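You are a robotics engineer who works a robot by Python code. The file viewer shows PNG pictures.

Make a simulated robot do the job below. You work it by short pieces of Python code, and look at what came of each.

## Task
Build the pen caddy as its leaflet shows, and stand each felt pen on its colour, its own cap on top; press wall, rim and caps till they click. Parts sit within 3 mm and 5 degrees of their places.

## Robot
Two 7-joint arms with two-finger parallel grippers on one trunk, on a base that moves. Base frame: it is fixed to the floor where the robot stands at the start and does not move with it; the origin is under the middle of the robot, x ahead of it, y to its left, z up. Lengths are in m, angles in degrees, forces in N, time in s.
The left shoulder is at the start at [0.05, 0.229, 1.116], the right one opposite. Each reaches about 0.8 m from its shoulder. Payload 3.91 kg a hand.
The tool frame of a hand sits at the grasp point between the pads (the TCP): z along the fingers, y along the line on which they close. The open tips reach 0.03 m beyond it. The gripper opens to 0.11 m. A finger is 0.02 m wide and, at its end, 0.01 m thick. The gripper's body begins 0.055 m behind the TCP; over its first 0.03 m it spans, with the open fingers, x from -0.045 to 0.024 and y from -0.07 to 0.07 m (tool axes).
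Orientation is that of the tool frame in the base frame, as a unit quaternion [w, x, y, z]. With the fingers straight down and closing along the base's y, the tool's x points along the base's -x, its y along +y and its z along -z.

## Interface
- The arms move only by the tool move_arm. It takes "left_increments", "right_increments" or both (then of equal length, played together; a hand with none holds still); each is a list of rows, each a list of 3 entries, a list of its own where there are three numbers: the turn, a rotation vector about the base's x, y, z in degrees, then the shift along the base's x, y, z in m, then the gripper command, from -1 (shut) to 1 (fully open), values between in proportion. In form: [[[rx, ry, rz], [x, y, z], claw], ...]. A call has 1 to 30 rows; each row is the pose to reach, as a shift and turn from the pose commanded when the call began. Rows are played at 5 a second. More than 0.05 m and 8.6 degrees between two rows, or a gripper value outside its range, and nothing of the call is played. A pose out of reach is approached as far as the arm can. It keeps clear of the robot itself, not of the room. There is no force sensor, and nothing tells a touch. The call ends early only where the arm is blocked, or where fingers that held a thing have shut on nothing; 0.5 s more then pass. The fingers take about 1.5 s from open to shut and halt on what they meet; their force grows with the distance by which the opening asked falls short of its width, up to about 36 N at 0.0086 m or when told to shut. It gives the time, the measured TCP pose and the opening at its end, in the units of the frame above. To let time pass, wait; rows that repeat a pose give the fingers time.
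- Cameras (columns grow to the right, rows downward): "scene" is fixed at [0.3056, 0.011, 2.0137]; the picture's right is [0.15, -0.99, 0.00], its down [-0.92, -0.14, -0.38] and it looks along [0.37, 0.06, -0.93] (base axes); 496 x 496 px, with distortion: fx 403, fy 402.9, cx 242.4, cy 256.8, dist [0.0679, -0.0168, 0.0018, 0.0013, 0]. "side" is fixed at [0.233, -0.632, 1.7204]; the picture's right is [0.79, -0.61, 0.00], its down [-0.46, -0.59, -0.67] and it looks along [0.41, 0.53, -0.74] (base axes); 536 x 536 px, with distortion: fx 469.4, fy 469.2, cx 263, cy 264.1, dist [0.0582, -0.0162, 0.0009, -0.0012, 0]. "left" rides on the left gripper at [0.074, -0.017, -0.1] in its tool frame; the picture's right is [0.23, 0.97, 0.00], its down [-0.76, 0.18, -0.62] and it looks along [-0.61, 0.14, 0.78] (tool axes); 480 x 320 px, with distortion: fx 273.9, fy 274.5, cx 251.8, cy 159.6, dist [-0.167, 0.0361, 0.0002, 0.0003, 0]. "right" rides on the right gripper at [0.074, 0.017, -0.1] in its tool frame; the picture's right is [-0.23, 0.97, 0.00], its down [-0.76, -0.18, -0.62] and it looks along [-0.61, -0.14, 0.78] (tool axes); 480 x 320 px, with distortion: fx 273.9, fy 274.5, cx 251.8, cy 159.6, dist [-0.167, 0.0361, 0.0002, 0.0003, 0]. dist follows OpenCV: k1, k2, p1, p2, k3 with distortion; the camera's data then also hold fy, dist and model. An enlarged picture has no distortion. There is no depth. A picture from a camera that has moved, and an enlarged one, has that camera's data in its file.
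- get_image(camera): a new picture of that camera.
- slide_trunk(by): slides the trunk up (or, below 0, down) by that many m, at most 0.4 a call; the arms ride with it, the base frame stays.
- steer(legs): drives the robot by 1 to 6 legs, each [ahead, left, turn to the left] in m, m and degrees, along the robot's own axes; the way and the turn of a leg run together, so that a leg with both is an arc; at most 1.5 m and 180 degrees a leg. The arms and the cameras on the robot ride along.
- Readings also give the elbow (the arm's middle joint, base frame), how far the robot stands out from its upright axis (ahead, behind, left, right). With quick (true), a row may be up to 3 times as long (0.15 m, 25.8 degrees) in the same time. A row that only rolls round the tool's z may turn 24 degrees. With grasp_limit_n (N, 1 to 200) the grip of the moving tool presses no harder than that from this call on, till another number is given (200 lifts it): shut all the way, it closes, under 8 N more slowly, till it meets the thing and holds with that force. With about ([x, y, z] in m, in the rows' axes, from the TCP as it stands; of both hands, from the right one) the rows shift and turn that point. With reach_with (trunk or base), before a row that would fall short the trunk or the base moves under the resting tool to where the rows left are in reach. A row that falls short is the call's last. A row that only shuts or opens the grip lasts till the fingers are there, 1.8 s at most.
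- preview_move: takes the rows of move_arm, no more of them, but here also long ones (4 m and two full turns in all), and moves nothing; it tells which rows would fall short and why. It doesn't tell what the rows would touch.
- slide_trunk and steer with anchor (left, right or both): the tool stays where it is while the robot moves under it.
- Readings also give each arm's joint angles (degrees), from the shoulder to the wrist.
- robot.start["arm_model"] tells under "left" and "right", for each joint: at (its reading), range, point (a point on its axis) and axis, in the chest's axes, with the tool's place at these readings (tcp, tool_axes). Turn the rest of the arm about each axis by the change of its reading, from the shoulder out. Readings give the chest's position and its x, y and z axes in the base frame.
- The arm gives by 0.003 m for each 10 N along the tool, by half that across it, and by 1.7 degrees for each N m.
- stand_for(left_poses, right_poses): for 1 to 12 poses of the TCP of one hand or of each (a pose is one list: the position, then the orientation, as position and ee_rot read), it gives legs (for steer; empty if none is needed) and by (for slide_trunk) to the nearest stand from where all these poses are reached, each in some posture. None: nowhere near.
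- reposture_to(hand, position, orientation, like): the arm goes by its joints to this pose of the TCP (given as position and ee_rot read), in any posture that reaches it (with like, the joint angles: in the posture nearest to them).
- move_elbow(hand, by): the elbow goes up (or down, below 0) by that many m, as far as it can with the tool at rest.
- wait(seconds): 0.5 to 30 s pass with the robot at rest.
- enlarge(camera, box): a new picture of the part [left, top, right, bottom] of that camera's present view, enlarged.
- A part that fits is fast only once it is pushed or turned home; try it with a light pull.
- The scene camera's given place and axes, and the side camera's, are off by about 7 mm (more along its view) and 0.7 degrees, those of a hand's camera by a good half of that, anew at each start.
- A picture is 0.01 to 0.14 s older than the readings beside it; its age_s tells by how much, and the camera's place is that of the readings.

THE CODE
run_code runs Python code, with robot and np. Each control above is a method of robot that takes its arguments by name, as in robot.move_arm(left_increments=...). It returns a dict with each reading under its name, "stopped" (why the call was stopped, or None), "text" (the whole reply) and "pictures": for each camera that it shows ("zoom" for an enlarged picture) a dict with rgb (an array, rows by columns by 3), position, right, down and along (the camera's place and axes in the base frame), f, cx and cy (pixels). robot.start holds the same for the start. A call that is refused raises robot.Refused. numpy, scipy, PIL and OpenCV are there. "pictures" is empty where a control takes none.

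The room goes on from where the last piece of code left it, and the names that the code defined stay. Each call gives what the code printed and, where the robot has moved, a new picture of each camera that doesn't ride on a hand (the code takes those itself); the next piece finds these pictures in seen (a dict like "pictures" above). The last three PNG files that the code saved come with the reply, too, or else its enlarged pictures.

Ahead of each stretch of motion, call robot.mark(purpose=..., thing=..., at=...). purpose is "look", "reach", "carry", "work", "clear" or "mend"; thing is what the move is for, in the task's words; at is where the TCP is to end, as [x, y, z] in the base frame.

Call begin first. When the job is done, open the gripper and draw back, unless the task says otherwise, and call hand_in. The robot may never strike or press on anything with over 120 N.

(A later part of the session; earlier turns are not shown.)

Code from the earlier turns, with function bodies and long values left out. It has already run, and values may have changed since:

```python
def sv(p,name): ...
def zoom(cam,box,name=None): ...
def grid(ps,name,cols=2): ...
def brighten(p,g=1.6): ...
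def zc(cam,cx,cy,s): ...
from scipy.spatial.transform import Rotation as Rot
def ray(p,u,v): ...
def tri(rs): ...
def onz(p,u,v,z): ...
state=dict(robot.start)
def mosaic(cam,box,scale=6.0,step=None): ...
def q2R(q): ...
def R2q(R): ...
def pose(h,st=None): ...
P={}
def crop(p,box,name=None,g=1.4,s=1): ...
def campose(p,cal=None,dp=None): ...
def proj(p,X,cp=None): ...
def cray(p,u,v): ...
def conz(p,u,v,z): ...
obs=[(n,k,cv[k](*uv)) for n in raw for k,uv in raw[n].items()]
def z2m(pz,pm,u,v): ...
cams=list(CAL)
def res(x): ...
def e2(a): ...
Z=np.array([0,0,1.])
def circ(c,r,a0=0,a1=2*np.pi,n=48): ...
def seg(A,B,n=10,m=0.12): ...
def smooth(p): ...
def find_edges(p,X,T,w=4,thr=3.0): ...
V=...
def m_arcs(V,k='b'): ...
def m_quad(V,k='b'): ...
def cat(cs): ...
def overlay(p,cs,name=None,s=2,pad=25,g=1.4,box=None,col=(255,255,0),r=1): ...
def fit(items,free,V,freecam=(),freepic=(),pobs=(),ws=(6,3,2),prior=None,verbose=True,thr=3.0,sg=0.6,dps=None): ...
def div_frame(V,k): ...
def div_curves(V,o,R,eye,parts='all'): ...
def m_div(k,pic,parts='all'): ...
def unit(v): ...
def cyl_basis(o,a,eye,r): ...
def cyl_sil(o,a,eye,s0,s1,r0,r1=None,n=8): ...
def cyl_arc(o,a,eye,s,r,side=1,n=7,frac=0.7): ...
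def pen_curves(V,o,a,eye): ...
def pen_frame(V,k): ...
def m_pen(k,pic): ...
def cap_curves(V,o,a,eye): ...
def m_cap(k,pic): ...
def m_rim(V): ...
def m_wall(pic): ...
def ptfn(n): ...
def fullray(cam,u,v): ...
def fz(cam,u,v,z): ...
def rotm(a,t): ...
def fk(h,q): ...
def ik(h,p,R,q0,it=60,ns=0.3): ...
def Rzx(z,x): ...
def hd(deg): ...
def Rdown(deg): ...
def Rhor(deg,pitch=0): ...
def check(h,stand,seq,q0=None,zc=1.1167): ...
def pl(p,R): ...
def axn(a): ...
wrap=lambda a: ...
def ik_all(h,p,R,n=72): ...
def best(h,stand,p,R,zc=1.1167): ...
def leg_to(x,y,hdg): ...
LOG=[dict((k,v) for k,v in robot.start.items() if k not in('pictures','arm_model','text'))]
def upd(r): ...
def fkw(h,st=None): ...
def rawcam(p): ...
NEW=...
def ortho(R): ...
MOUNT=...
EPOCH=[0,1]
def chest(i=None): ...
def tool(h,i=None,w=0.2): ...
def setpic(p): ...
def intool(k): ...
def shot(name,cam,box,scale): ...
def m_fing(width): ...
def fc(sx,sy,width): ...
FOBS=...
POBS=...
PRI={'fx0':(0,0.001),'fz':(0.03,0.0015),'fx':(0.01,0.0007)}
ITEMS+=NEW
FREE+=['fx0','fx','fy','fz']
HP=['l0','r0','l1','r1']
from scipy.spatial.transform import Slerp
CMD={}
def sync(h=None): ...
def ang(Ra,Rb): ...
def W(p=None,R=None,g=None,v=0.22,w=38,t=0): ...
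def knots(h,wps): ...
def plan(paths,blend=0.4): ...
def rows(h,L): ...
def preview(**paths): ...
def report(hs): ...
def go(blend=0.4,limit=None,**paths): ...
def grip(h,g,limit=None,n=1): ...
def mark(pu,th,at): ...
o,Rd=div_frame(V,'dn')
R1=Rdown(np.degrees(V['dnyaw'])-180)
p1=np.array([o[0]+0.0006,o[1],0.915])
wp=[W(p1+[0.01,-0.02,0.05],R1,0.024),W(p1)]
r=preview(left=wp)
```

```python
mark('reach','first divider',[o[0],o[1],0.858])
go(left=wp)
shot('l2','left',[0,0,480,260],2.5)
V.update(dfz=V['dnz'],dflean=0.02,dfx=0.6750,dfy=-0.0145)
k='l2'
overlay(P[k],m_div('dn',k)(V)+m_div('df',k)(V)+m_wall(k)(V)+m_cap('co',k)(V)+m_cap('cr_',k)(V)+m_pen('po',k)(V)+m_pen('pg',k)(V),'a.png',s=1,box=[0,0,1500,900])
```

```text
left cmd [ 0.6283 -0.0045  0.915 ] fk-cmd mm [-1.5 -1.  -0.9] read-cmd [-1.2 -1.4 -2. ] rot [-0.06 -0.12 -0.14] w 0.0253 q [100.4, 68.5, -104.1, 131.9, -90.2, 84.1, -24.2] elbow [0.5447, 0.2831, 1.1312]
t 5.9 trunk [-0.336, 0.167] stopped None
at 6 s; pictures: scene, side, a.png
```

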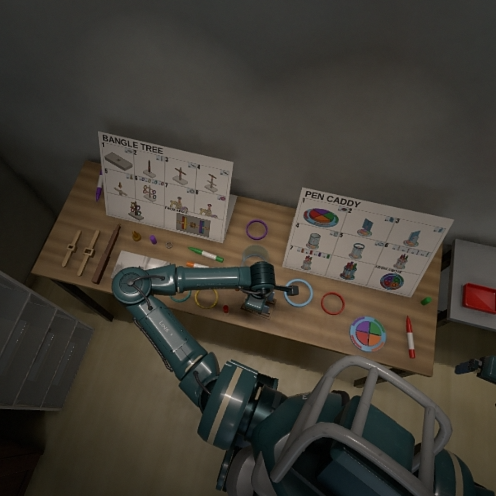

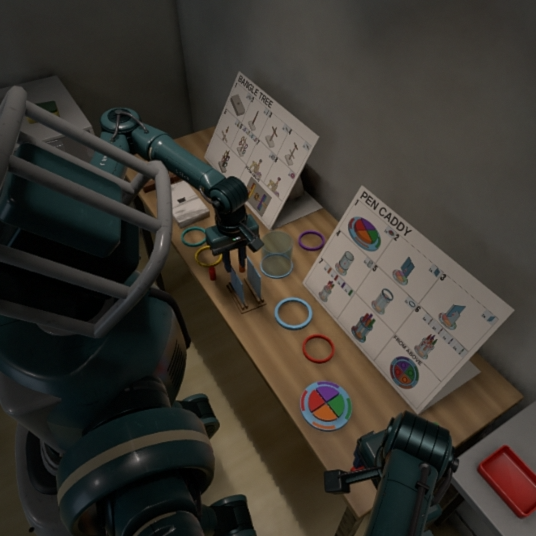

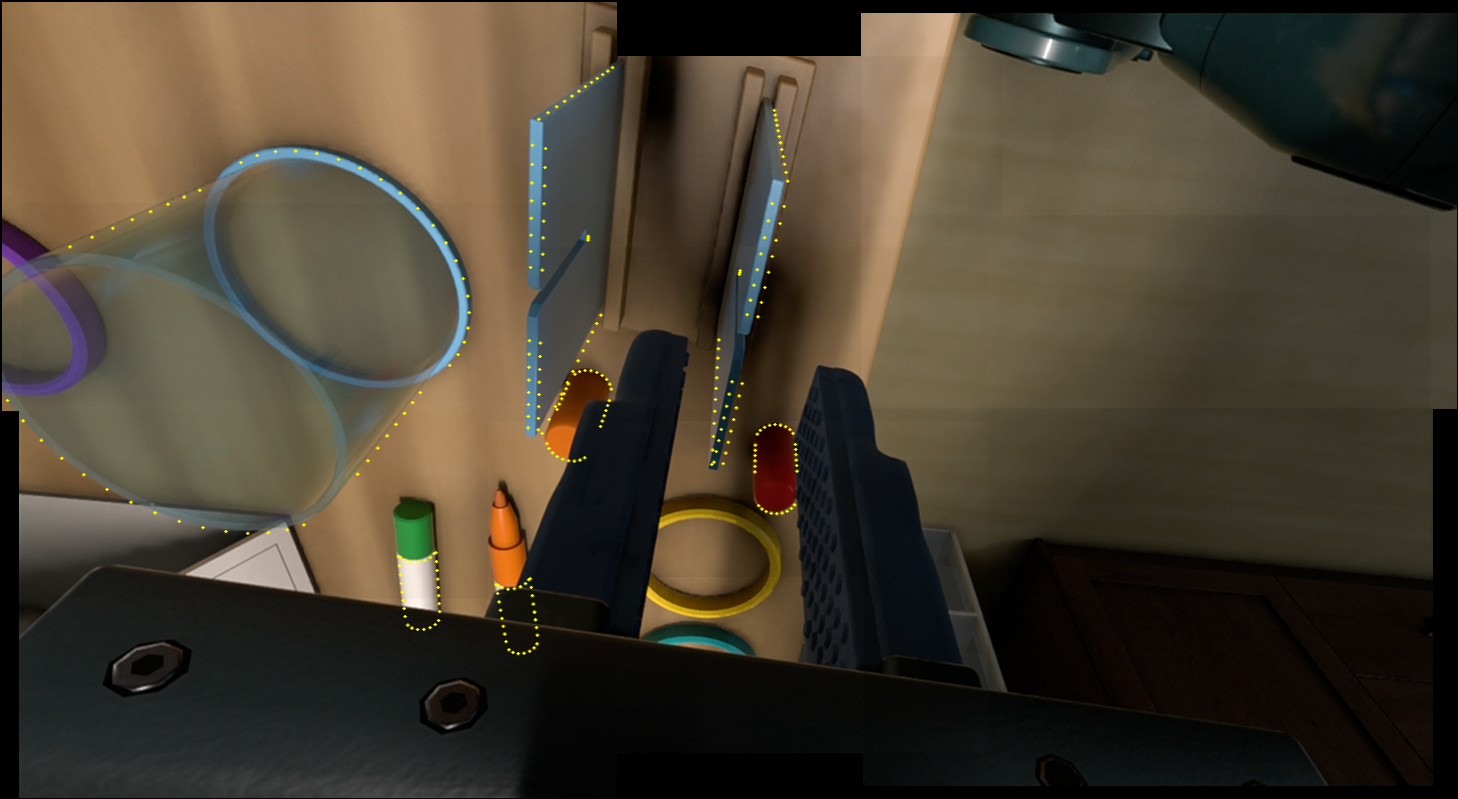

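```python
def dcorner(k,s): return lambda V:(lambda o,R:o+R[:,0]*s*V['dW']/2)(*div_frame(V,k))
for n,k,uv in obs:
    if n in('dnl','dnr','dfl','dfr'): POBS.append((k,dcorner(n[:2],1 if n[2]=='l' else -1),np.array(uv),1.0))
POBS+=[('l2',dcorner('dn',-1),np.array((778,181)),1.0),('l2',dcorner('dn',1),np.array((713,468)),1.0),('l2',dcorner('df',-1),np.array((536.5,120)),1.0),('l2',dcorner('df',1),np.array((531,436)),1.0)]
FOBS+=[('l2T',fc(1,1,0.0253),np.array((819,365)),1.5),('l2T',fc(1,-1,0.0253),np.array((688,337)),1.5)]
DF=[d+s for d in ['dn','df'] for s in ['x','y','z','yaw','lean']]
NEW=[('l2',m_wall('l2'),0.5),('l2',m_cap('cr_','l2')),('l2',m_div('dn','l2'),0.7),('l2',m_div('df','l2'),0.7)]
fit(NEW[:2],[],V,freepic=['l2'],ws=(4,3),dps=np.array([.001]*3+[.002]*3),pobs=[o_ for o_ in POBS if o_[0]=='l2'],verbose=False)
fit([],[k for k in DF if 'lean' not in k],V,pobs=POBS,ws=(1,),verbose=False)
V.update(dnlean=-0.024,dflean=0.02,dsd=0.0475,dT=0.0026)
ITEMS+=NEW; HP+=['l2']
sol=fit(ITEMS,FREE,V,freecam=cams,freepic=HP,pobs=POBS+FOBS,ws=(2.5,2),prior=PRI)
for k in HP: print(k,P[k]['dp']*1e3)
grid([overlay(P[k],m_div('dn',k)(V)+m_div('df',k)(V),s=500) for k in ['sc0','sd0','l0','l2']],'a.png',4)
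```

```text
z0=0.7605(1.38), bx=0.6090(0.37), by=-0.3557(0.24), byaw=-0.0703(0.81), hb=0.0085(0.12), hq=0.0181(0.13), rq=0.0381(0.05), g=0.0019(0.03), r1=0.0464(0.04), r2=0.0533(0.04), aa=0.4848(0.44), dW=0.0757(0.08), dT=0.0025(0.03), dsw=0.0036(0.07), dsd=0.0476(0.14), pr=0.0081(0.03), ps2=0.0752(0.09), pL=0.1300(0.23), cH=0.0396(0.12), crt=0.0080(0.07), cr=0.0087(0.02), wx=0.7769(0.37), wy=0.0203(0.32), wH=0.0949(0.23), wr=0.0419(0.07), wfr=0.0443(0.11), wfh=0.0057(0.33), rx=0.7082(0.34), ry=-0.1314(0.23), rH=0.0119(0.16), rro=0.0458(0.05), rri=0.0389(0.05), dnx=0.6286(0.29), dny=-0.0042(0.24), dnz=0.8607(1.36), dnyaw=1.3624(1.02), dnlean=-0.0242(1.11), dfx=0.6759(0.31), dfy=-0.0143(0.25), dfz=0.8607(1.37), dfyaw=1.3622(1.08), dflean=0.0209(1.32), pox=0.7546(0.46), poy=0.2443(0.42), poyaw=-1.6790(3.29), pgx=0.7826(0.44), pgy=0.1273(0.39), pgyaw=1.3390(3.45), pr_x=0.5562(0.44), pr_y=-0.4887(0.33), pr_yaw=0.0964(2.35), ppx=1.0653(0.81), ppy=0.6141(0.97), ppyaw=-3.0352(7.71), cox=0.6948(0.34), coy=0.0662(0.30), cr_x=0.6175(0.32), cr_y=0.0909(0.29), cpx=0.8185(0.51), cpy=0.3705(0.55), cgx=0.7379(0.51), cgy=-0.5292(0.34), fx0=0.0003(0.46), fx=0.0098(0.13), fy=0.0008(0.25), fz=0.0290(1.26)
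scene [ 7.4791 -3.3814 -9.4042 -5.6304 11.2269  4.834 ] +- [0.78 1.08 1.42 0.79 0.63 0.71]
side [-2.8103 -0.0944  2.2906 -2.316  -3.9306  0.9254] +- [0.81 1.05 1.13 0.5  0.73 0.62]
left [ 4.0753 -1.3131  5.4694 -2.5458  9.5079  2.382 ] +- [0.17 0.86 1.07 0.78 0.72 0.71]
right [ 4.0577 -2.5495  0.7133 -3.8507  0.2695  0.6812] +- [0.23 0.86 1.08 0.89 0.88 0.77]
sc0:112/112 0.08; sd0:112/112 0.10; r0:105/112 0.11; sc0:91/96 0.28; sd0:96/96 0.34; r0:91/96 0.46; sc0:71/71 0.11; sc0:71/71 0.08; sd0:58/59 0.06; sd0:59/59 0.10; l0:63/71 0.25; l0:66/71 0.21; sc0:30/30 0.15; sd0:30/30 0.21; l0:30/30 0.06; sc0:30/30 0.16; sd0:30/30 0.10; l0:30/30 0.13; sc0:30/30 0.17; sd0:30/30 0.10; r0:30/30 0.23; sc0:24/30 0.07; sc0:30/30 0.16; sd0:30/30 0.16; l0:30/30 0.18; sc0:30/30 0.24; sd0:30/30 0.14; l0:30/30 0.22; sc0:30/30 0.16; sd0:30/30 0.09; l0:30/30 0.18; sc0:30/30 0.09; sd0:30/30 0.19; sc0:96/96 0.17; sd0:96/96 0.13; sc0:55/56 0.21; sd0:56/56 0.24; l1:72/96 0.27; l1:55/56 0.24; l1:30/30 0.18; r1:30/30 0.30; r1:107/112 0.16; r1:92/96 0.32; l2:51/56 0.34; l2:30/30 0.30; l2:58/59 0.19; l2:59/59 0.14
points rms 0.8414399920155564
l0 [ 0.0526 -0.2272  0.3721 -0.1934  0.0309  0.1721]
r0 [-0.0437 -0.1257 -0.0104  0.3562 -0.186  -0.1216]
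l1 [ 0.0702 -0.1274  0.0262  0.2861 -0.2197  0.4025]
r1 [-0.03    0.2506 -0.0819 -0.532   0.0673  0.1816]
l2 [-0.035   0.2262 -0.2954 -0.0714  0.3775 -0.4825]
at 6 s; pictures: a.png
```

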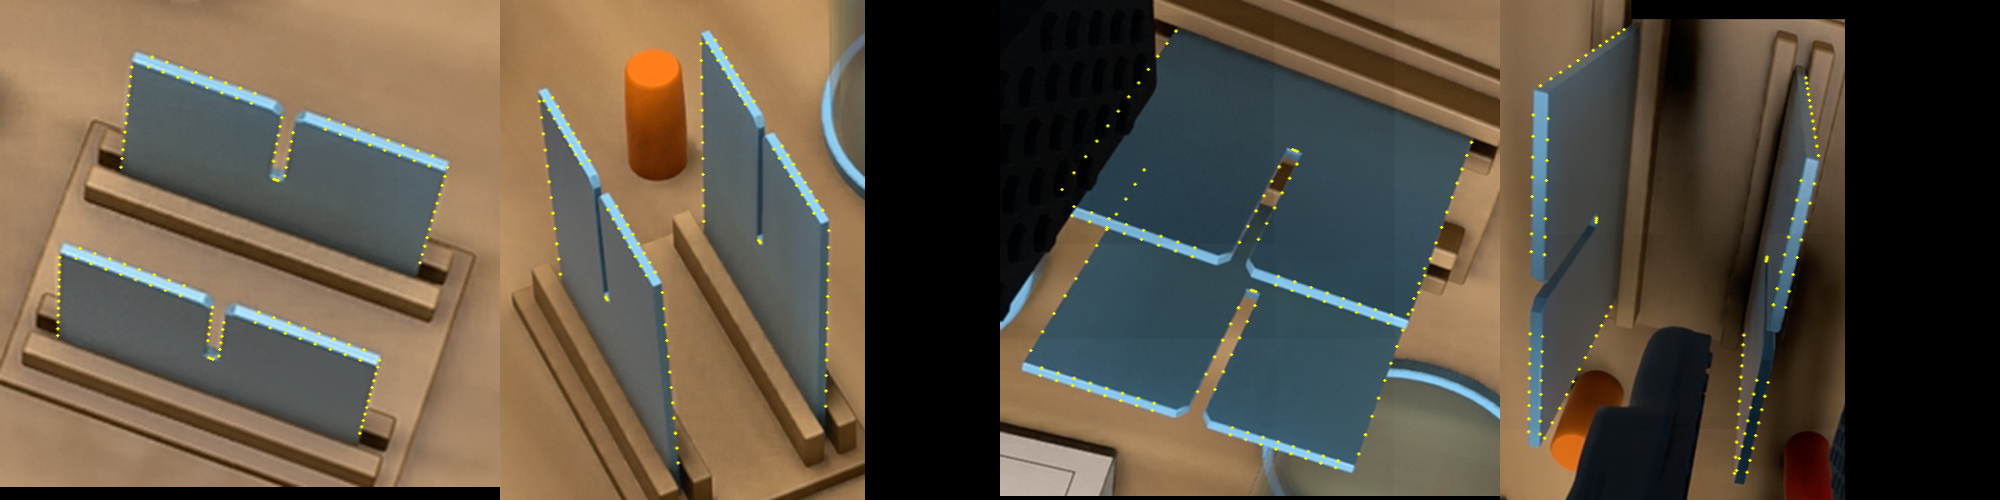

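```python
sync('left')
o,Rd=div_frame(V,'dn'); c=o-0.09*Rd[:,2]; pg=np.array([c[0],c[1],0.856]); print(pg)
go(left=[W(pg,R1,v=0.1)])
grip('left',0,limit=25)
pz=zoom('left',[150,0,350,240]); pz['cam']='left'
pz2=zc('side',245,280,90)
grid([brighten(pz),brighten(pz2)],'a.png')
```

```text
[ 0.6308 -0.0047  0.856 ]
left cmd [ 0.6308 -0.0047  0.856 ] fk-cmd mm [2.4 0.5 0.4] read-cmd [3.8 1.5 1.2] rot [-0.04 -0.15 -0.2 ] w 0.0253 q [94.4, 66.8, -110.0, 129.0, -99.0, 76.5, -24.2] elbow [0.5518, 0.2781, 1.1191]
t 7.2 trunk [-0.336, 0.167] stopped None
left cmd [ 0.6308 -0.0047  0.856 ] fk-cmd mm [1.7 0.8 0.1] read-cmd [3.6 1.5 1.4] rot [-0.13  0.24  0.09] w 0.0021 q [94.3, 66.9, -109.9, 128.9, -98.6, 76.5, -24.2] elbow [0.5518, 0.2781, 1.1191]
t 8.8 trunk [-0.336, 0.167] stopped None
at 9 s; pictures: scene, side, a.png
```

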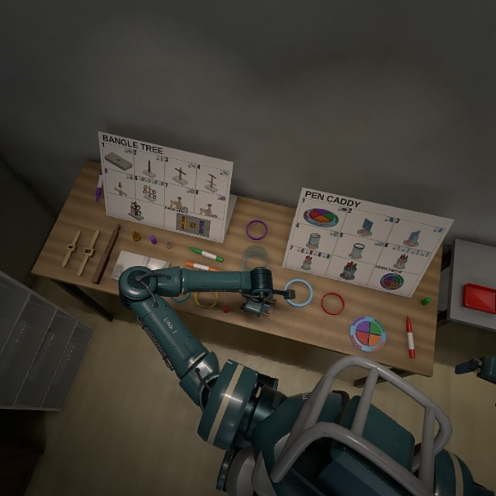

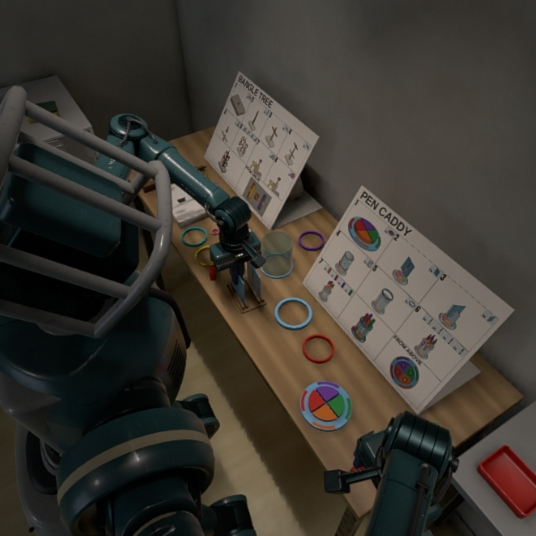

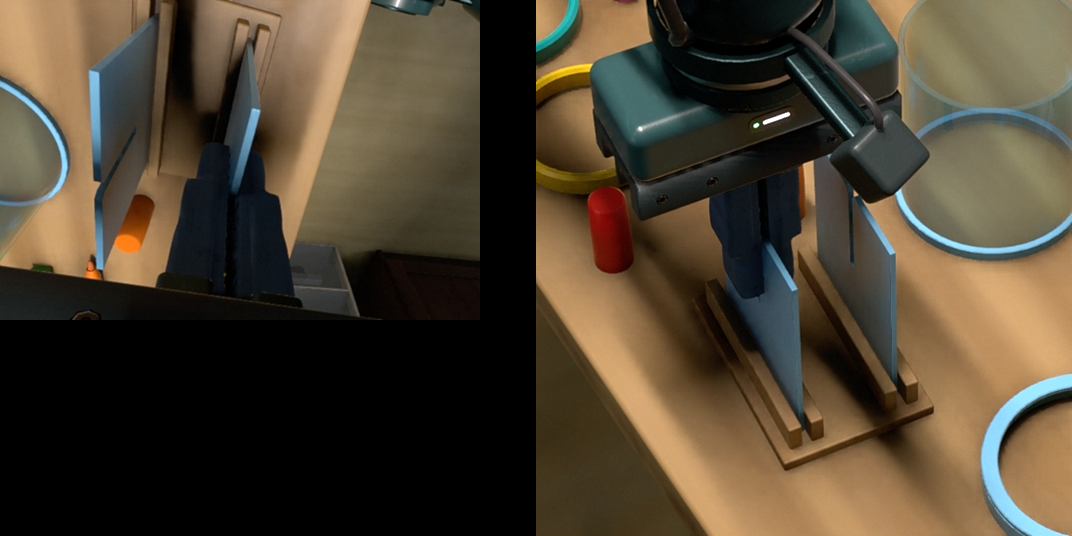

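```python
CMD['left'][0]=CMD['left'][0]+np.array([1.44,1.08,1.12])*1e-3
def vtool(k):
    p=P[k]; o,R=campose(p); mo,mR=campose(P[k+'T']); Rt=R@mR.T; return o-Rt@mo,Rt
def vrep(k):
    h=P[k]['cam']; t,R=vtool(k); i=P[k]['log']; f,Rf=tool(h,i,0); m,Rm=pose(h,LOG[i]); f2=fkw(h,LOG[i])[0]
    print(k,'vision',t,'fk-vis',np.round((f-t)*1e3,1),np.round(np.degrees(Rot.from_matrix(Rf@R.T).as_rotvec()),2),'read-vis',np.round((m-t)*1e3,1),np.round(np.degrees(Rot.from_matrix(Rm@R.T).as_rotvec()),2),'chest',LOG[i]['chest position'])
shot('l3','left',[0,0,330,240],2.5); k='l3'
NEW=[(k,m_div('df',k),0.7),(k,m_cap('co',k)),(k,m_wall(k),0.5)]
fit(NEW,[],V,freepic=[k],ws=(7,4,2),dps=np.array([.002]*3+[.004]*3))
vrep(k); vrep('l2')
overlay(P[k],sum([it[1](V) for it in NEW],[]),'a.png',s=1,box=[0,0,1500,900])
print([s['chest position'] for s in LOG],[s['chest axes'][0] for s in LOG],[s['robot x, y, heading'] for s in LOG])
```

```text
l3:56/59 0.50; l3:23/30 0.32; l3:30/56 0.58
l3 vision [ 0.6339 -0.0037  0.8575] fk-vis [-1.4 -0.2 -1.4] [-0.03 -0.58 -0.17] read-vis [ 0.5  0.5 -0.1] [-0.03 -0.45 -0.16] chest [0.2386, -0.1639, 1.1147]
l2 vision [ 0.6272 -0.0055  0.9143] fk-vis [-0.3 -0.  -0.6] [-0.02  0.03 -0.05] read-vis [-0.1 -0.4 -1.3] [ 0.03 -0.03  0.05] chest [0.2386, -0.1639, 1.1146]
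[[0.0003, -0.0004, 1.1167], [0.2381, -0.1641, 1.1164], [0.2386, -0.1639, 1.1146], [0.2387, -0.1639, 1.1147], [0.2386, -0.1639, 1.1147]] [[1.0, 0.0, 0.0], [0.9661, -0.2583, -0.0002], [0.966, -0.2585, 0.0], [0.966, -0.2585, 0.0], [0.966, -0.2585, 0.0]] [[-0.001, -0.0029, 0.1], [0.2366, -0.1632, -15.0], [0.237, -0.1635, -15.0], [0.237, -0.1635, -15.0], [0.237, -0.1635, -15.0]]
at 9 s; pictures: a.png
```

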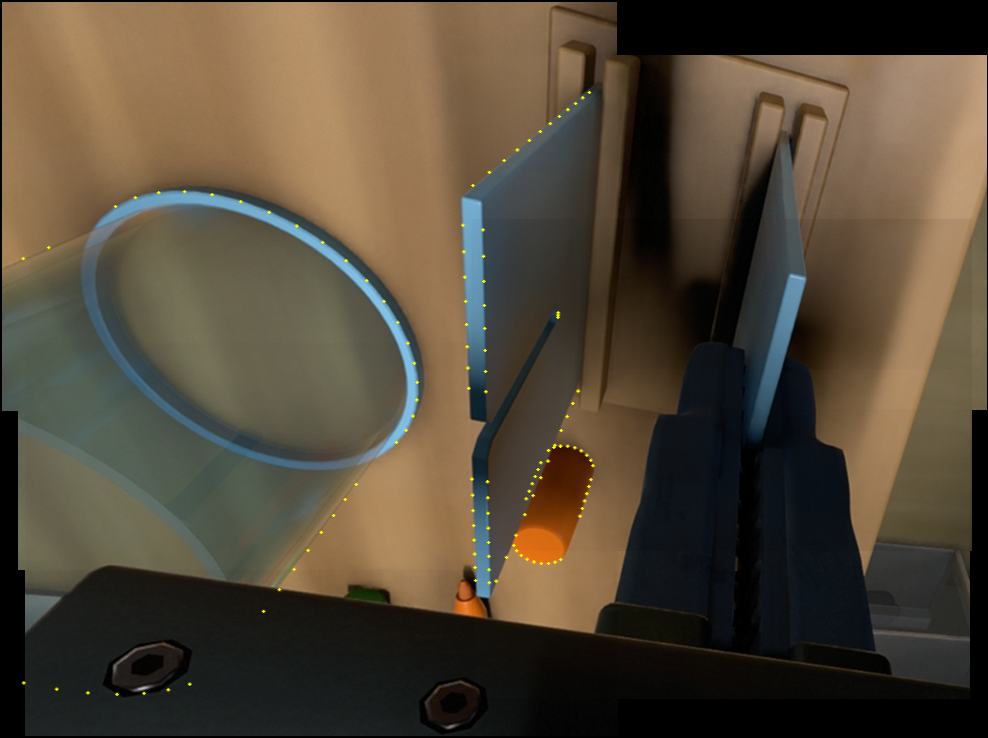

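```python
def camtool(h,raw):
    mo,mR=MOUNT[h]; Rt=raw[1]@mR.T; return raw[0]-Rt@mo,Rt
rv=lambda A,B:np.round(np.degrees(Rot.from_matrix(A@B.T).as_rotvec()),2)
for k in HP+['l3']:
    p=P[k]; h=p['cam']; c,Rc=camtool(h,p['raw']); m,Rm=pose(h,LOG[p['log']]); f,Rf=fkw(h,LOG[p['log']])
    print(k,'read-cam',np.round((m-c)*1e3,1),rv(Rm,Rc),'fk-cam',np.round((f-c)*1e3,1),rv(Rf,Rc))
for i in range(3):
    print(robot.get_image(camera='left')['pictures']['left']['position'],robot.get_image(camera='right')['pictures']['right']['position'])
print([s['right_position'] for s in LOG])
for s in LOG:
    Rc=np.array(s['chest axes']).T
    print([np.round((np.array(s['chest position'])+Rc@fk(h,np.array(s[h+'_joint angles']))[2][3]-s[h+'_elbow'])*1e3,1) for h in ['left','right']])
k='l3'; P[k]['dp']=np.zeros(6)
ob=[(k,dcorner('df',-1),np.array((471.5,199)),0.7),(k,dcorner('df',1),np.array((484.5,597)),0.7),(k,ptfn('ocap'),np.array((540,543.5)),0.7),(k,ptfn('otip'),np.array((465,579)),1.5)]
fit([],[],V,freepic=[k],ws=(1,),dps=np.array([.002]*3+[.002]*3),pobs=ob); vrep(k)
fit(NEW,[],V,freepic=[k],ws=(2.5,2),dps=np.array([.002]*3+[.004]*3),pobs=ob); vrep(k)
```

```text
l0 read-cam [-0.2  0.4  0.5] [-0.02 -0.04 -0.03] fk-cam [ 0.1 -0.9  1.2] [-0.09 -0.05  0.05]
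r0 read-cam [-0.1  0.7 -0.2] [ 0.04  0.04 -0.08] fk-cam [ 0.1 -0.1  0.9] [ 0.14  0.04 -0.02]
l1 read-cam [-0.8 -0.1 -0.7] [0.07 0.03 0.11] fk-cam [-0.6 -0.8 -0.1] [-0.09 -0.03  0.05]
r1 read-cam [ 1. -1. -0.] [-0.05 -0.03  0.19] fk-cam [ 0.5 -1.   2.2] [ 0.05 -0.04  0.09]
l2 read-cam [-2.2 -1.1 -1.2] [0.02 0.06 0.1 ] fk-cam [-2.2 -0.6 -1. ] [-0.04  0.12 -0.  ]
l3 read-cam [ 0.9 -0.4  0.5] [-0.08  0.17  0.03] fk-cam [-0.9 -1.1 -1.2] [-0.08  0.04  0.02]
[ 0.6353 -0.0789  0.9574] [ 0.4207 -0.5375  1.0987]
[ 0.6353 -0.0789  0.9574] [ 0.4207 -0.5375  1.0987]
[ 0.6353 -0.0789  0.9574] [ 0.4207 -0.5375  1.0987]
[[0.3475, -0.331, 0.9997], [0.4886, -0.5739, 0.9981], [0.4889, -0.5742, 0.9983], [0.4889, -0.5741, 0.9982], [0.4889, -0.5742, 0.9982]]
[array([ 1.2,  1.7, -1.1]), array([ 0.7, -0.9,  1.4])]
[array([ 0.6, -1.8,  1.1]), array([-0.6, -1.3, -0.3])]
[array([ 0. , -0.6,  2.4]), array([-2.6,  1.7, -0.7])]
[array([ 0.9, -1.7, -0.5]), array([-3.2, -1.3, -0.1])]
[array([ 0.4, -1.3, -0.7]), array([-3.3, -1.3, -0.1])]


points rms 1.860893286930497
l3 vision [ 0.6341 -0.0039  0.8569] fk-vis [-1.6 -0.  -0.8] [-0.11 -0.04 -0.02] read-vis [0.3 0.7 0.5] [-0.11  0.09 -0.01] chest [0.2386, -0.1639, 1.1147]

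l3:55/59 0.40; l3:24/30 0.40; l3:27/56 0.62
points rms 1.6895225280983248
l3 vision [ 0.6339 -0.0038  0.8574] fk-vis [-1.4 -0.1 -1.3] [-0.11 -0.58 -0.15] read-vis [ 0.5  0.6 -0. ] [-0.11 -0.45 -0.14] chest [0.2386, -0.1639, 1.1147]
at 9 s; pictures: none, as the robot has not moved
```

```python
def chest(i=None):
    i=len(LOG)-1 if i is None else i
    a=max(e for e in EPOCH if e<=i); b=min([e for e in EPOCH if e>i]+[len(LOG)])
    key=(a,b,len(P))
    tz=lambda s:s['trunk travel left (down, up)'][1]
    if key not in CHC:
        loc=[];meas=[];yaws=[];last={}
        Rc0=np.array(LOG[a]['chest axes']).T
        def add(ch,l,m,Rl,Rm,s):
            m=np.array(m)+Z*tz(s); r=m-Rc0@l
            if ch in last and (np.abs(r-last[ch][0]).max()<0.00035 or np.linalg.norm(l-last[ch][1])<0.002 and np.abs(r-last[ch][0]).max()<0.0007): return
            last[ch]=(r,l); loc.append(l); meas.append(m); D=Rm@Rl.T; yaws.append(np.arctan2(D[1,0],D[0,0]))
        for j in range(a,b):
            s=LOG[j]; add('c',np.zeros(3),s['chest position'],np.eye(3),np.array(s['chest axes']).T,s)
            for h in ['left','right']:
                if h+'_fk' not in s: s[h+'_fk']=fk(h,np.array(s[h+'_joint angles']))[:2]
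                p,R=s[h+'_fk']; add(h,p,pose(h,s)[0],R,pose(h,s)[1],s)
                for q in P.values():
                    if q.get('log')==j and q['cam']==h and 'raw' in q:
                        c,Rc=camtool(h,q['raw']); add(h+'cam',p,c,R,Rc,s)
        Rc=rotm(Z,np.mean(yaws)); CHC[key]=(np.mean(np.array(meas)-np.array(loc)@Rc.T,0),Rc,len(loc))
    c,Rc,n=CHC[key]
    return c-Z*tz(LOG[i]),Rc
CHC={}
print(chest(),CHC)
report(['left'])
BC=np.array([V['bx'],V['by'],0]); BY=np.degrees(V['byaw'])
R2=Rdown(BY-90); p0=CMD['left'][0]
wp=[W(p0+Z*0.035,v=0.08),W(p0+[0,-0.04,0.06]),W(BC+[0,0.03,0.916],R2),W(BC+Z*0.895),W(BC+Z*0.8755,v=0.06)]
preview(left=wp)
mark('carry','first divider',BC+Z*0.860)
go(left=wp)
shot('l4','left',[150,0,350,200],5); shot('sd4','side',[270,290,400,440],6); shot('sc4','scene',[330,290,420,375],6); shot('r4','right',[350,0,480,130],5)
grid([crop(P[k],[0,0,3000,3000],s=700/max(P[k]['rgb'].shape)) for k in ['l4','sd4','sc4','r4']],'a.png')
```

```text
(array([ 0.2388, -0.1636,  1.1153]), array([[ 0.9661,  0.2583,  0.    ],
       [-0.2583,  0.9661,  0.    ],
       [ 0.    ,  0.    ,  1.    ]])) {(1, 5, 14): (array([ 0.2388, -0.1636,  1.2823]), array([[ 0.9661,  0.2583,  0.    ],
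       [-0.2583,  0.9661,  0.    ],
       [ 0.    ,  0.    ,  1.    ]]), 10)}
left cmd [ 0.6322 -0.0036  0.8571] fk-cmd mm [ 0.6  0.1 -0.8] read-cmd [2.2 0.4 0.3] rot [-0.13  0.24  0.1 ] w 0.0021 q [94.3, 66.9, -109.9, 128.9, -98.6, 76.5, -24.2] elbow [0.5518, 0.2781, 1.1191]
t 8.8 trunk [-0.336, 0.167] stopped None
15 rows: every row is in reach
left cmd [ 0.609  -0.3557  0.8755] fk-cmd mm [-0.1  0.6 -1. ] read-cmd [ 0.2  0.5 -1. ] rot [ 0.1   0.16 -0.08] w 0.0021 q [91.6, -1.4, -101.1, 83.5, -86.9, 79.2, 5.3] elbow [0.6382, -0.0627, 1.1184]
t 12.3 trunk [-0.336, 0.167] stopped None
at 12 s; pictures: scene, side, a.png
```

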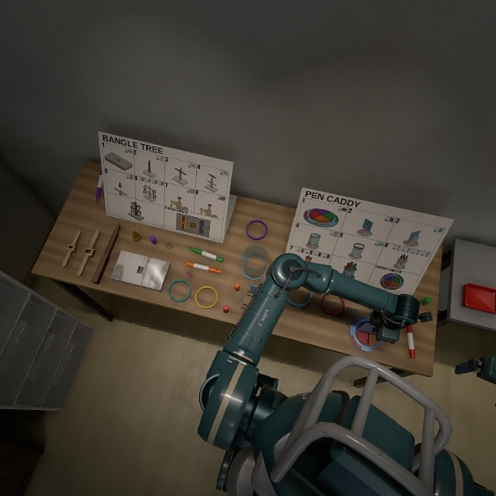

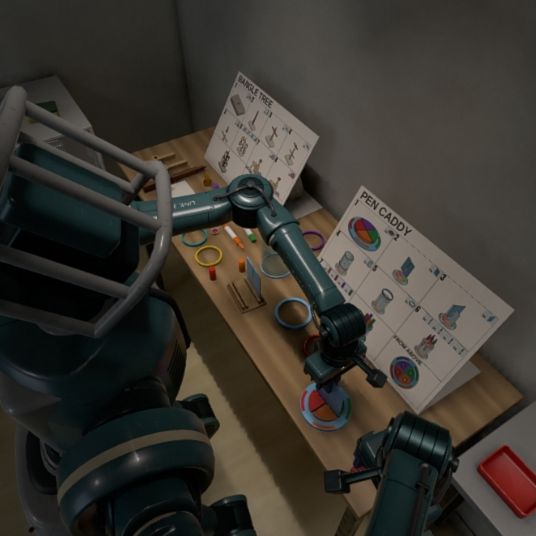

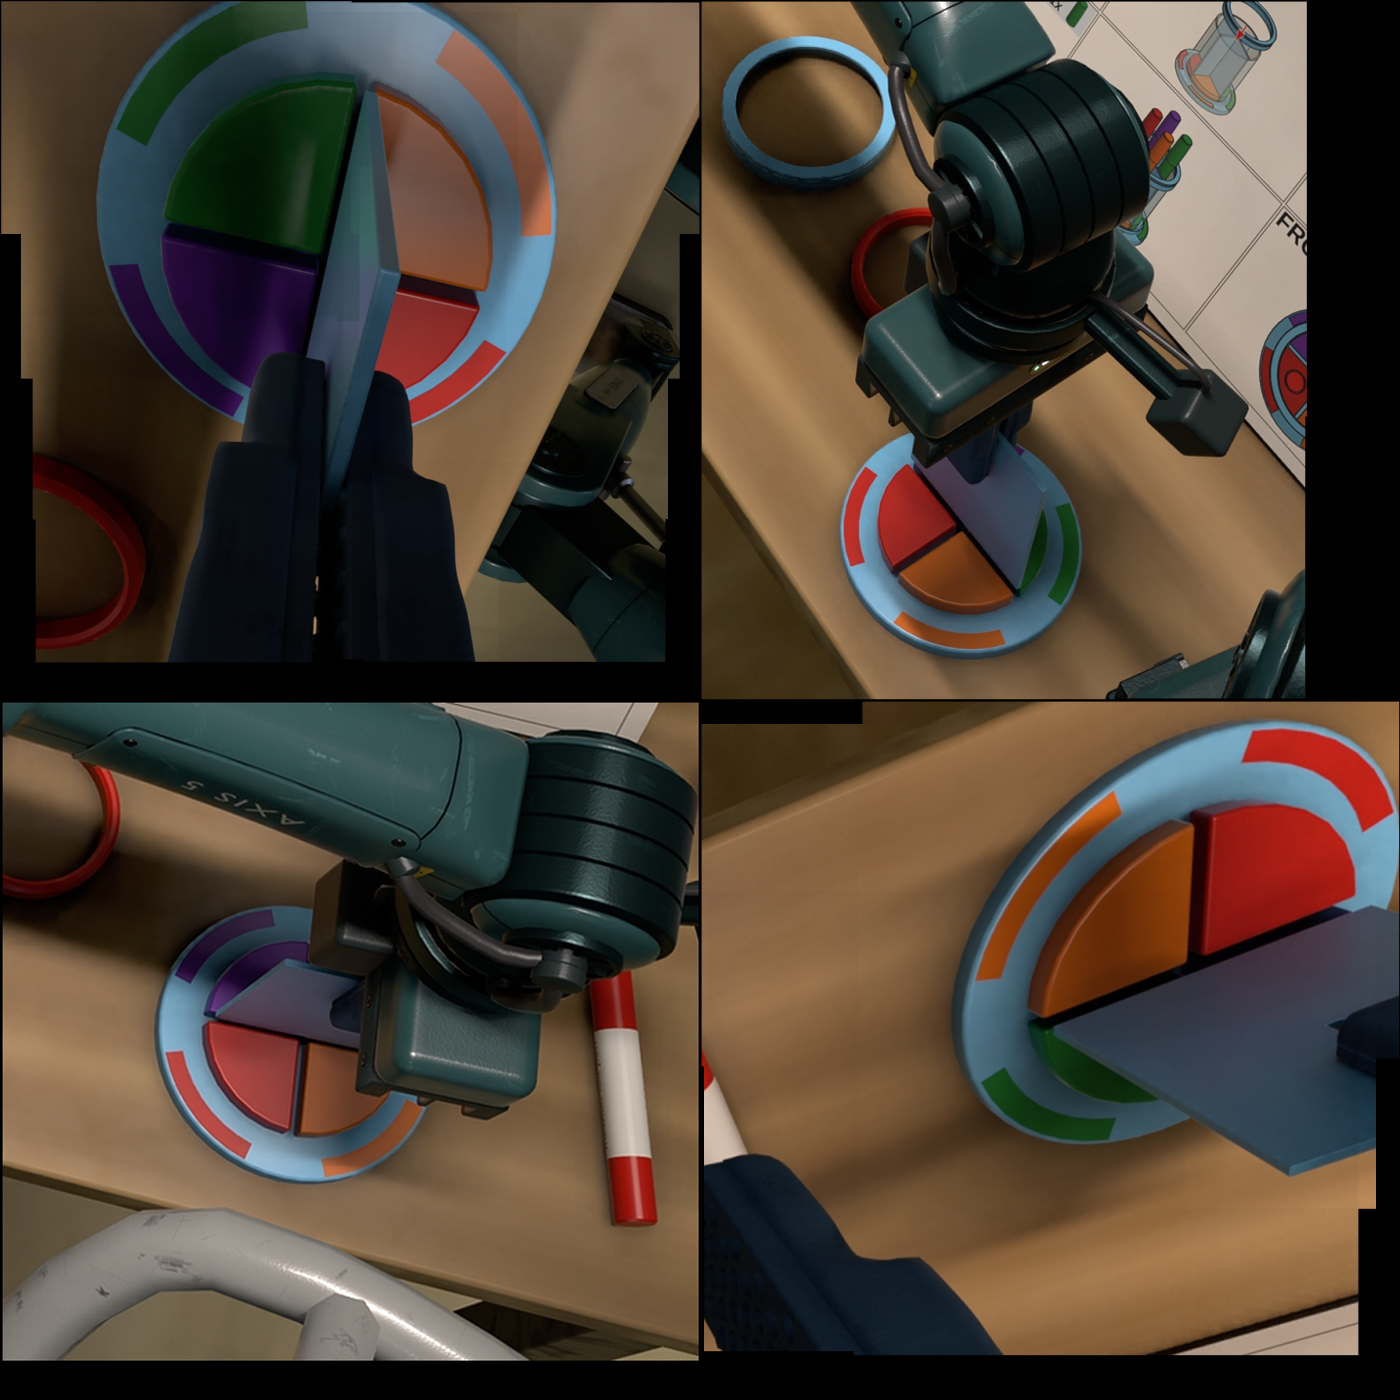

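```python
BIG=np.array([.0015]*3+[.002]*3)
fit([(k,m_arcs) for k in ['l4','r4']],[],V,freepic=['l4','r4'],ws=(8,4,2),dps=BIG)
vrep('l4')
t,Rt=vtool('l4')
V.update(d1x=t[0],d1y=t[1],d1z=t[2]+0.004,d1yaw=V['byaw']+np.pi/2,d1lean=0.,d1pitch=0.)
ks=['l4','sd4','sc4','r4']; D1=['d1'+s for s in ['x','y','z','yaw','lean','pitch']]
its=[(k,m_div('d1',k,'free')) for k in ks]
fit(its,D1+['dH'],V,ws=(5,3,2),thr=2)
fit(its+[(k,m_arcs) for k in ks]+[(k,m_quad,0.4) for k in ks],D1+['dH'],V,freepic=['l4','r4'],dps=BIG,ws=(3,2),thr=2)
def inbase(X,k='b'): return rotm(Z,-V[k+'yaw'])@(np.asarray(X)-np.array([V[k+'x'],V[k+'y'],V['z0']]))
def divrep(k):
    o,R=div_frame(V,k); print(k,'slot edge mm',np.round(inbase(o)*1e3,2),'plain edge',np.round(inbase(o-V['dH']*R[:,2])*1e3,2),'yaw',np.degrees(np.arctan2(R[1,0],R[0,0])-V['byaw']))
divrep('d1')
grid([overlay(P[k],fn(V),s=700,g=2) for k,fn in its],'a.png')
```

```text
l4:98/112 0.55; r4:84/112 0.19
l4 vision [ 0.6084 -0.3556  0.8751] fk-vis [ 0.4  0.5 -0.5] [ 0.01  0.06 -0.01] read-vis [ 0.8  0.4 -0.6] [-0.   -0.04 -0.05] chest [0.2387, -0.1639, 1.1146]
d1x=0.6085(0.02), d1y=-0.3567(0.05), d1z=0.8788(0.06), d1yaw=1.4987(0.56), d1lean=0.0019(0.30), d1pitch=0.0005(1.05), dH=0.0937(0.09)
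l4:37/75 0.43; sd4:51/75 0.14; sc4:61/75 0.35; r4:38/75 0.22
d1x=0.6084(0.06), d1y=-0.3567(0.08), d1z=0.8790(0.15), d1yaw=1.4983(0.68), d1lean=0.0013(0.60), d1pitch=-0.0002(1.18), dH=0.0939(0.15)
l4:37/75 0.39; sd4:51/75 0.13; sc4:61/75 0.37; r4:38/75 0.16; l4:98/112 0.55; sd4:95/112 0.11; sc4:98/112 0.13; r4:84/112 0.19; l4:67/96 1.22; sd4:59/96 0.43; sc4:73/96 0.49; r4:72/96 0.91
d1 slot edge mm [ -0.5   -1.03 118.49] plain edge [-0.62 -1.01 24.6 ] yaw 89.87424135250322
at 12 s; pictures: a.png
```

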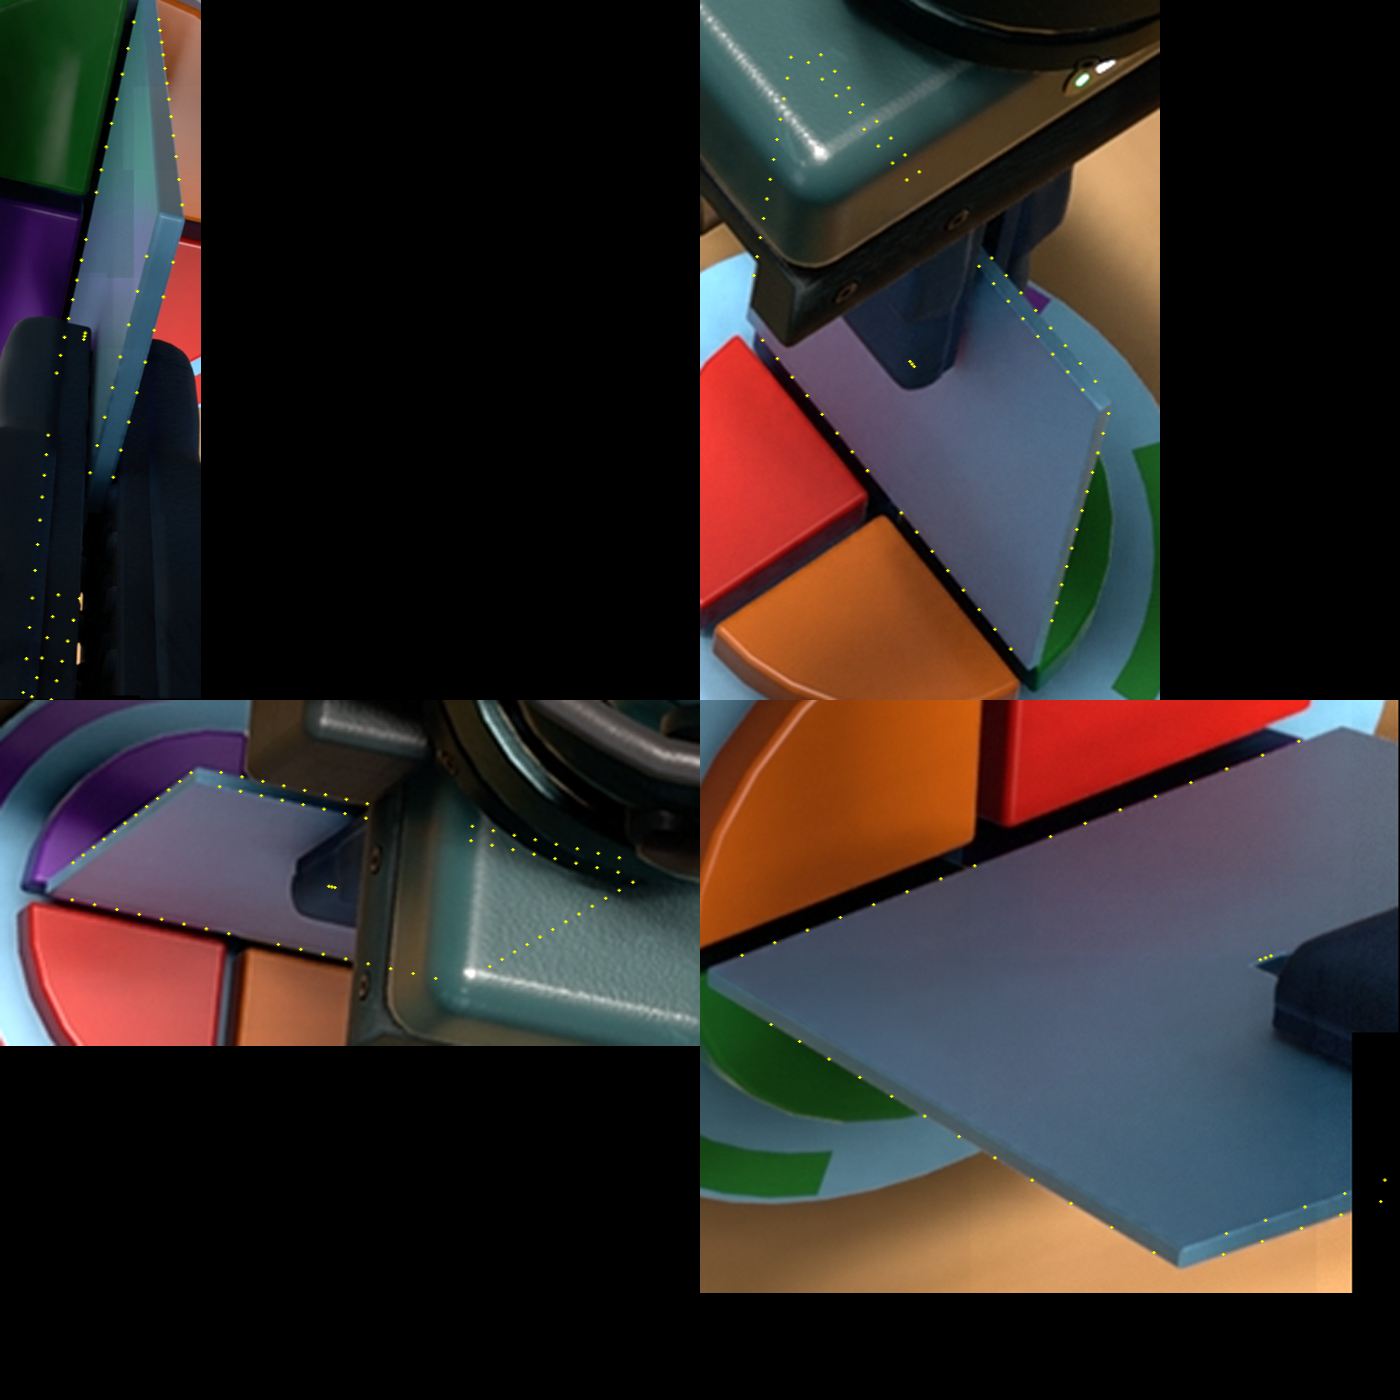

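```python
RB=lambda k='b':rotm(Z,V[k+'yaw'])
def nudge(h,d,dR=None,v=0.03,g=None,t=0.2,about=None,**kw):
    p,R,_=CMD[h]; f0=tool(h,w=0); p2=p+np.array(d); R2=R
    if dR is not None:
        D=Rot.from_rotvec(np.radians(dR)).as_matrix(); R2=D@R
        if about is not None: p2=p2+(np.eye(3)-D)@(about-f0[0])
    go(**{h:[W(p2,R2,g,v=v,t=t)]},**kw); f1=tool(h,w=0)
    return f0,f1
def shiftV(k,f01):
    d=f01[1][0]-f01[0][0]
    for i,c in enumerate('xyz'): V[k+c]+=d[i]
def look_d1():
    shot('l5','left',[190,0,320,140],4); shot('sd5','side',[285,355,370,440],6); shot('sc5','scene',[335,290,415,370],6); shot('r5','right',[360,0,480,130],4)
    ks=['l5','sd5','sc5','r5']
    fit([(k,m_arcs) for k in ['l5','r5']],[],V,freepic=['l5','r5'],ws=(8,4,2),dps=BIG,verbose=False)
    its=[(k,m_div('d1',k,'free')) for k in ks]
    fit(its,D1,V,ws=(4,3,2),thr=2); divrep('d1'); vrep('l5')
    grid([overlay(P[k],fn(V),s=600,g=2,pad=60) for k,fn in its],'a.png')
shiftV('d1',nudge('left',RB()@np.array([0.6,1.0,-4.8])*1e-3))
look_d1()
```

```text
left cmd [ 0.6096 -0.3548  0.8707] fk-cmd mm [-0.   0.3 -1.3] read-cmd [-0.   0.7 -0.8] rot [ 0.15  0.19 -0.13] w 0.0021 q [91.1, -1.4, -101.5, 83.3, -87.3, 78.8, 5.1] elbow [0.6355, -0.0639, 1.119]
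t 12.9 trunk [-0.336, 0.167] stopped None
d1x=0.6098(0.02), d1y=-0.3559(0.06), d1z=0.8737(0.05), d1yaw=1.4977(0.73), d1lean=0.0016(0.32), d1pitch=-0.0007(1.23)
l5:39/75 0.37; sd5:53/75 0.44; sc5:63/75 0.27; r5:39/75 0.23
d1 slot edge mm [  0.79  -0.13 113.26] plain edge [ 0.64 -0.07 19.37] yaw 89.83850174387759
l5 vision [ 0.6097 -0.3549  0.87  ] fk-vis [-0.   0.4 -0.6] [ 0.01  0.07 -0.04] read-vis [-0.1  0.8 -0.1] [ 0.03  0.03 -0.02] chest [0.2386, -0.164, 1.1146]
at 13 s; pictures: scene, side, a.png
```

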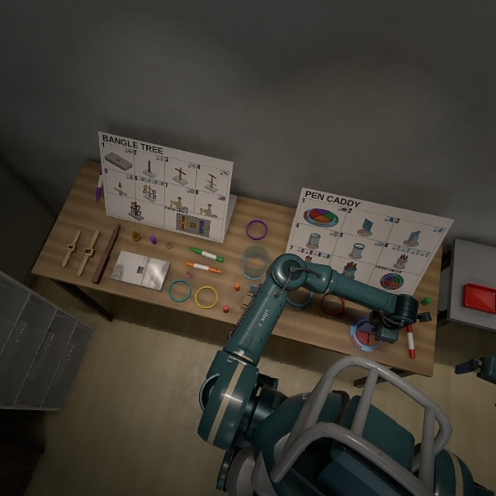

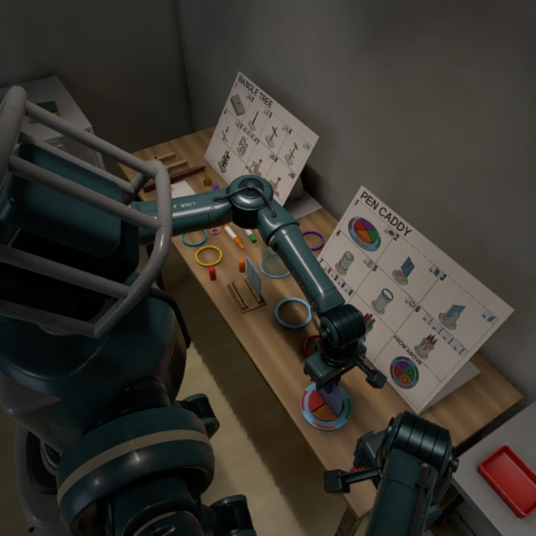

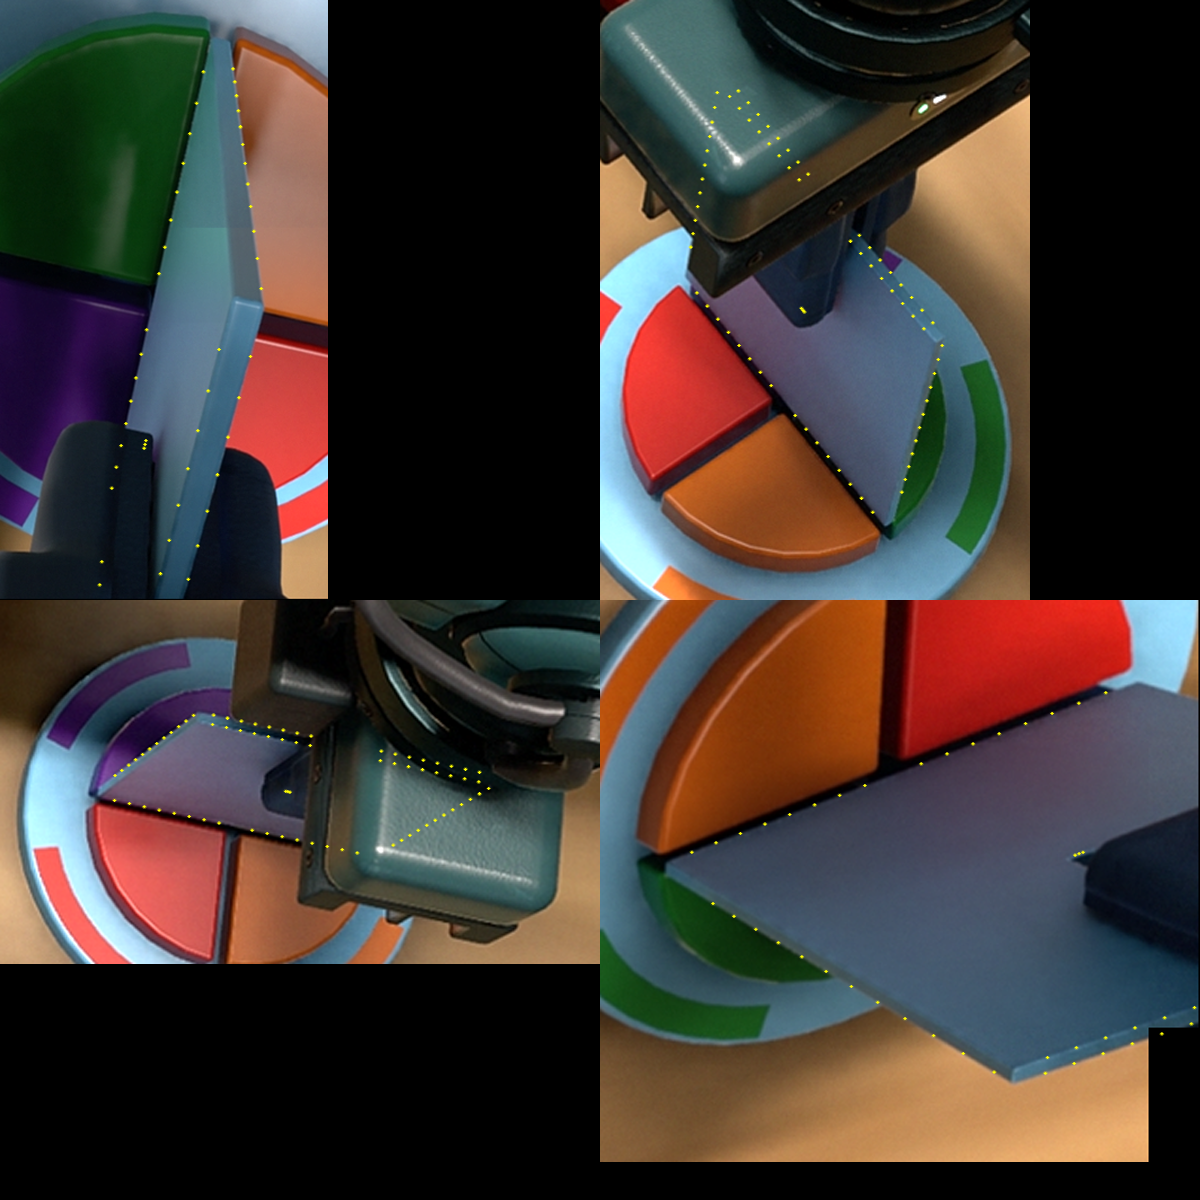

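```python
p0=CMD['left'][0]; f0=tool('left',w=0)
go(left=[W(p0+RB()@np.array([-0.45,0,-0.7])*1e-3,t=0.2),W(p0+RB()@np.array([-0.45,0,-11.0])*1e-3,v=0.015)],blend=0.2)
shiftV('d1',(f0,tool('left',w=0)))
look_d1()
```

```text
left cmd [ 0.6092 -0.3548  0.8597] fk-cmd mm [ 0.1  0.2 -0.7] read-cmd [ 0.6 -1.3  0.2] rot [ 0.13  0.15 -0.11] w 0.0021 q [90.1, -1.6, -102.3, 83.0, -88.2, 77.9, 5.2] elbow [0.6405, -0.0643, 1.1147]
t 14.3 trunk [-0.336, 0.167] stopped None
d1x=0.6090(0.03), d1y=-0.3562(0.07), d1z=0.8631(0.06), d1yaw=1.4983(0.76), d1lean=0.0004(0.34), d1pitch=-0.0018(1.34)
l5:38/75 0.33; sd5:41/75 0.59; sc5:57/75 0.60; r5:35/75 0.48
d1 slot edge mm [  0.05  -0.41 102.62] plain edge [ 0.02 -0.25  8.74] yaw 89.8721988481864
l5 vision [ 0.609  -0.355   0.8595] fk-vis [ 0.3  0.4 -0.5] [-0.02  0.07 -0.11] read-vis [ 0.8 -1.1  0.4] [ 0.03  0.07 -0.11] chest [0.2387, -0.164, 1.1146]
at 14 s; pictures: scene, side, a.png
```

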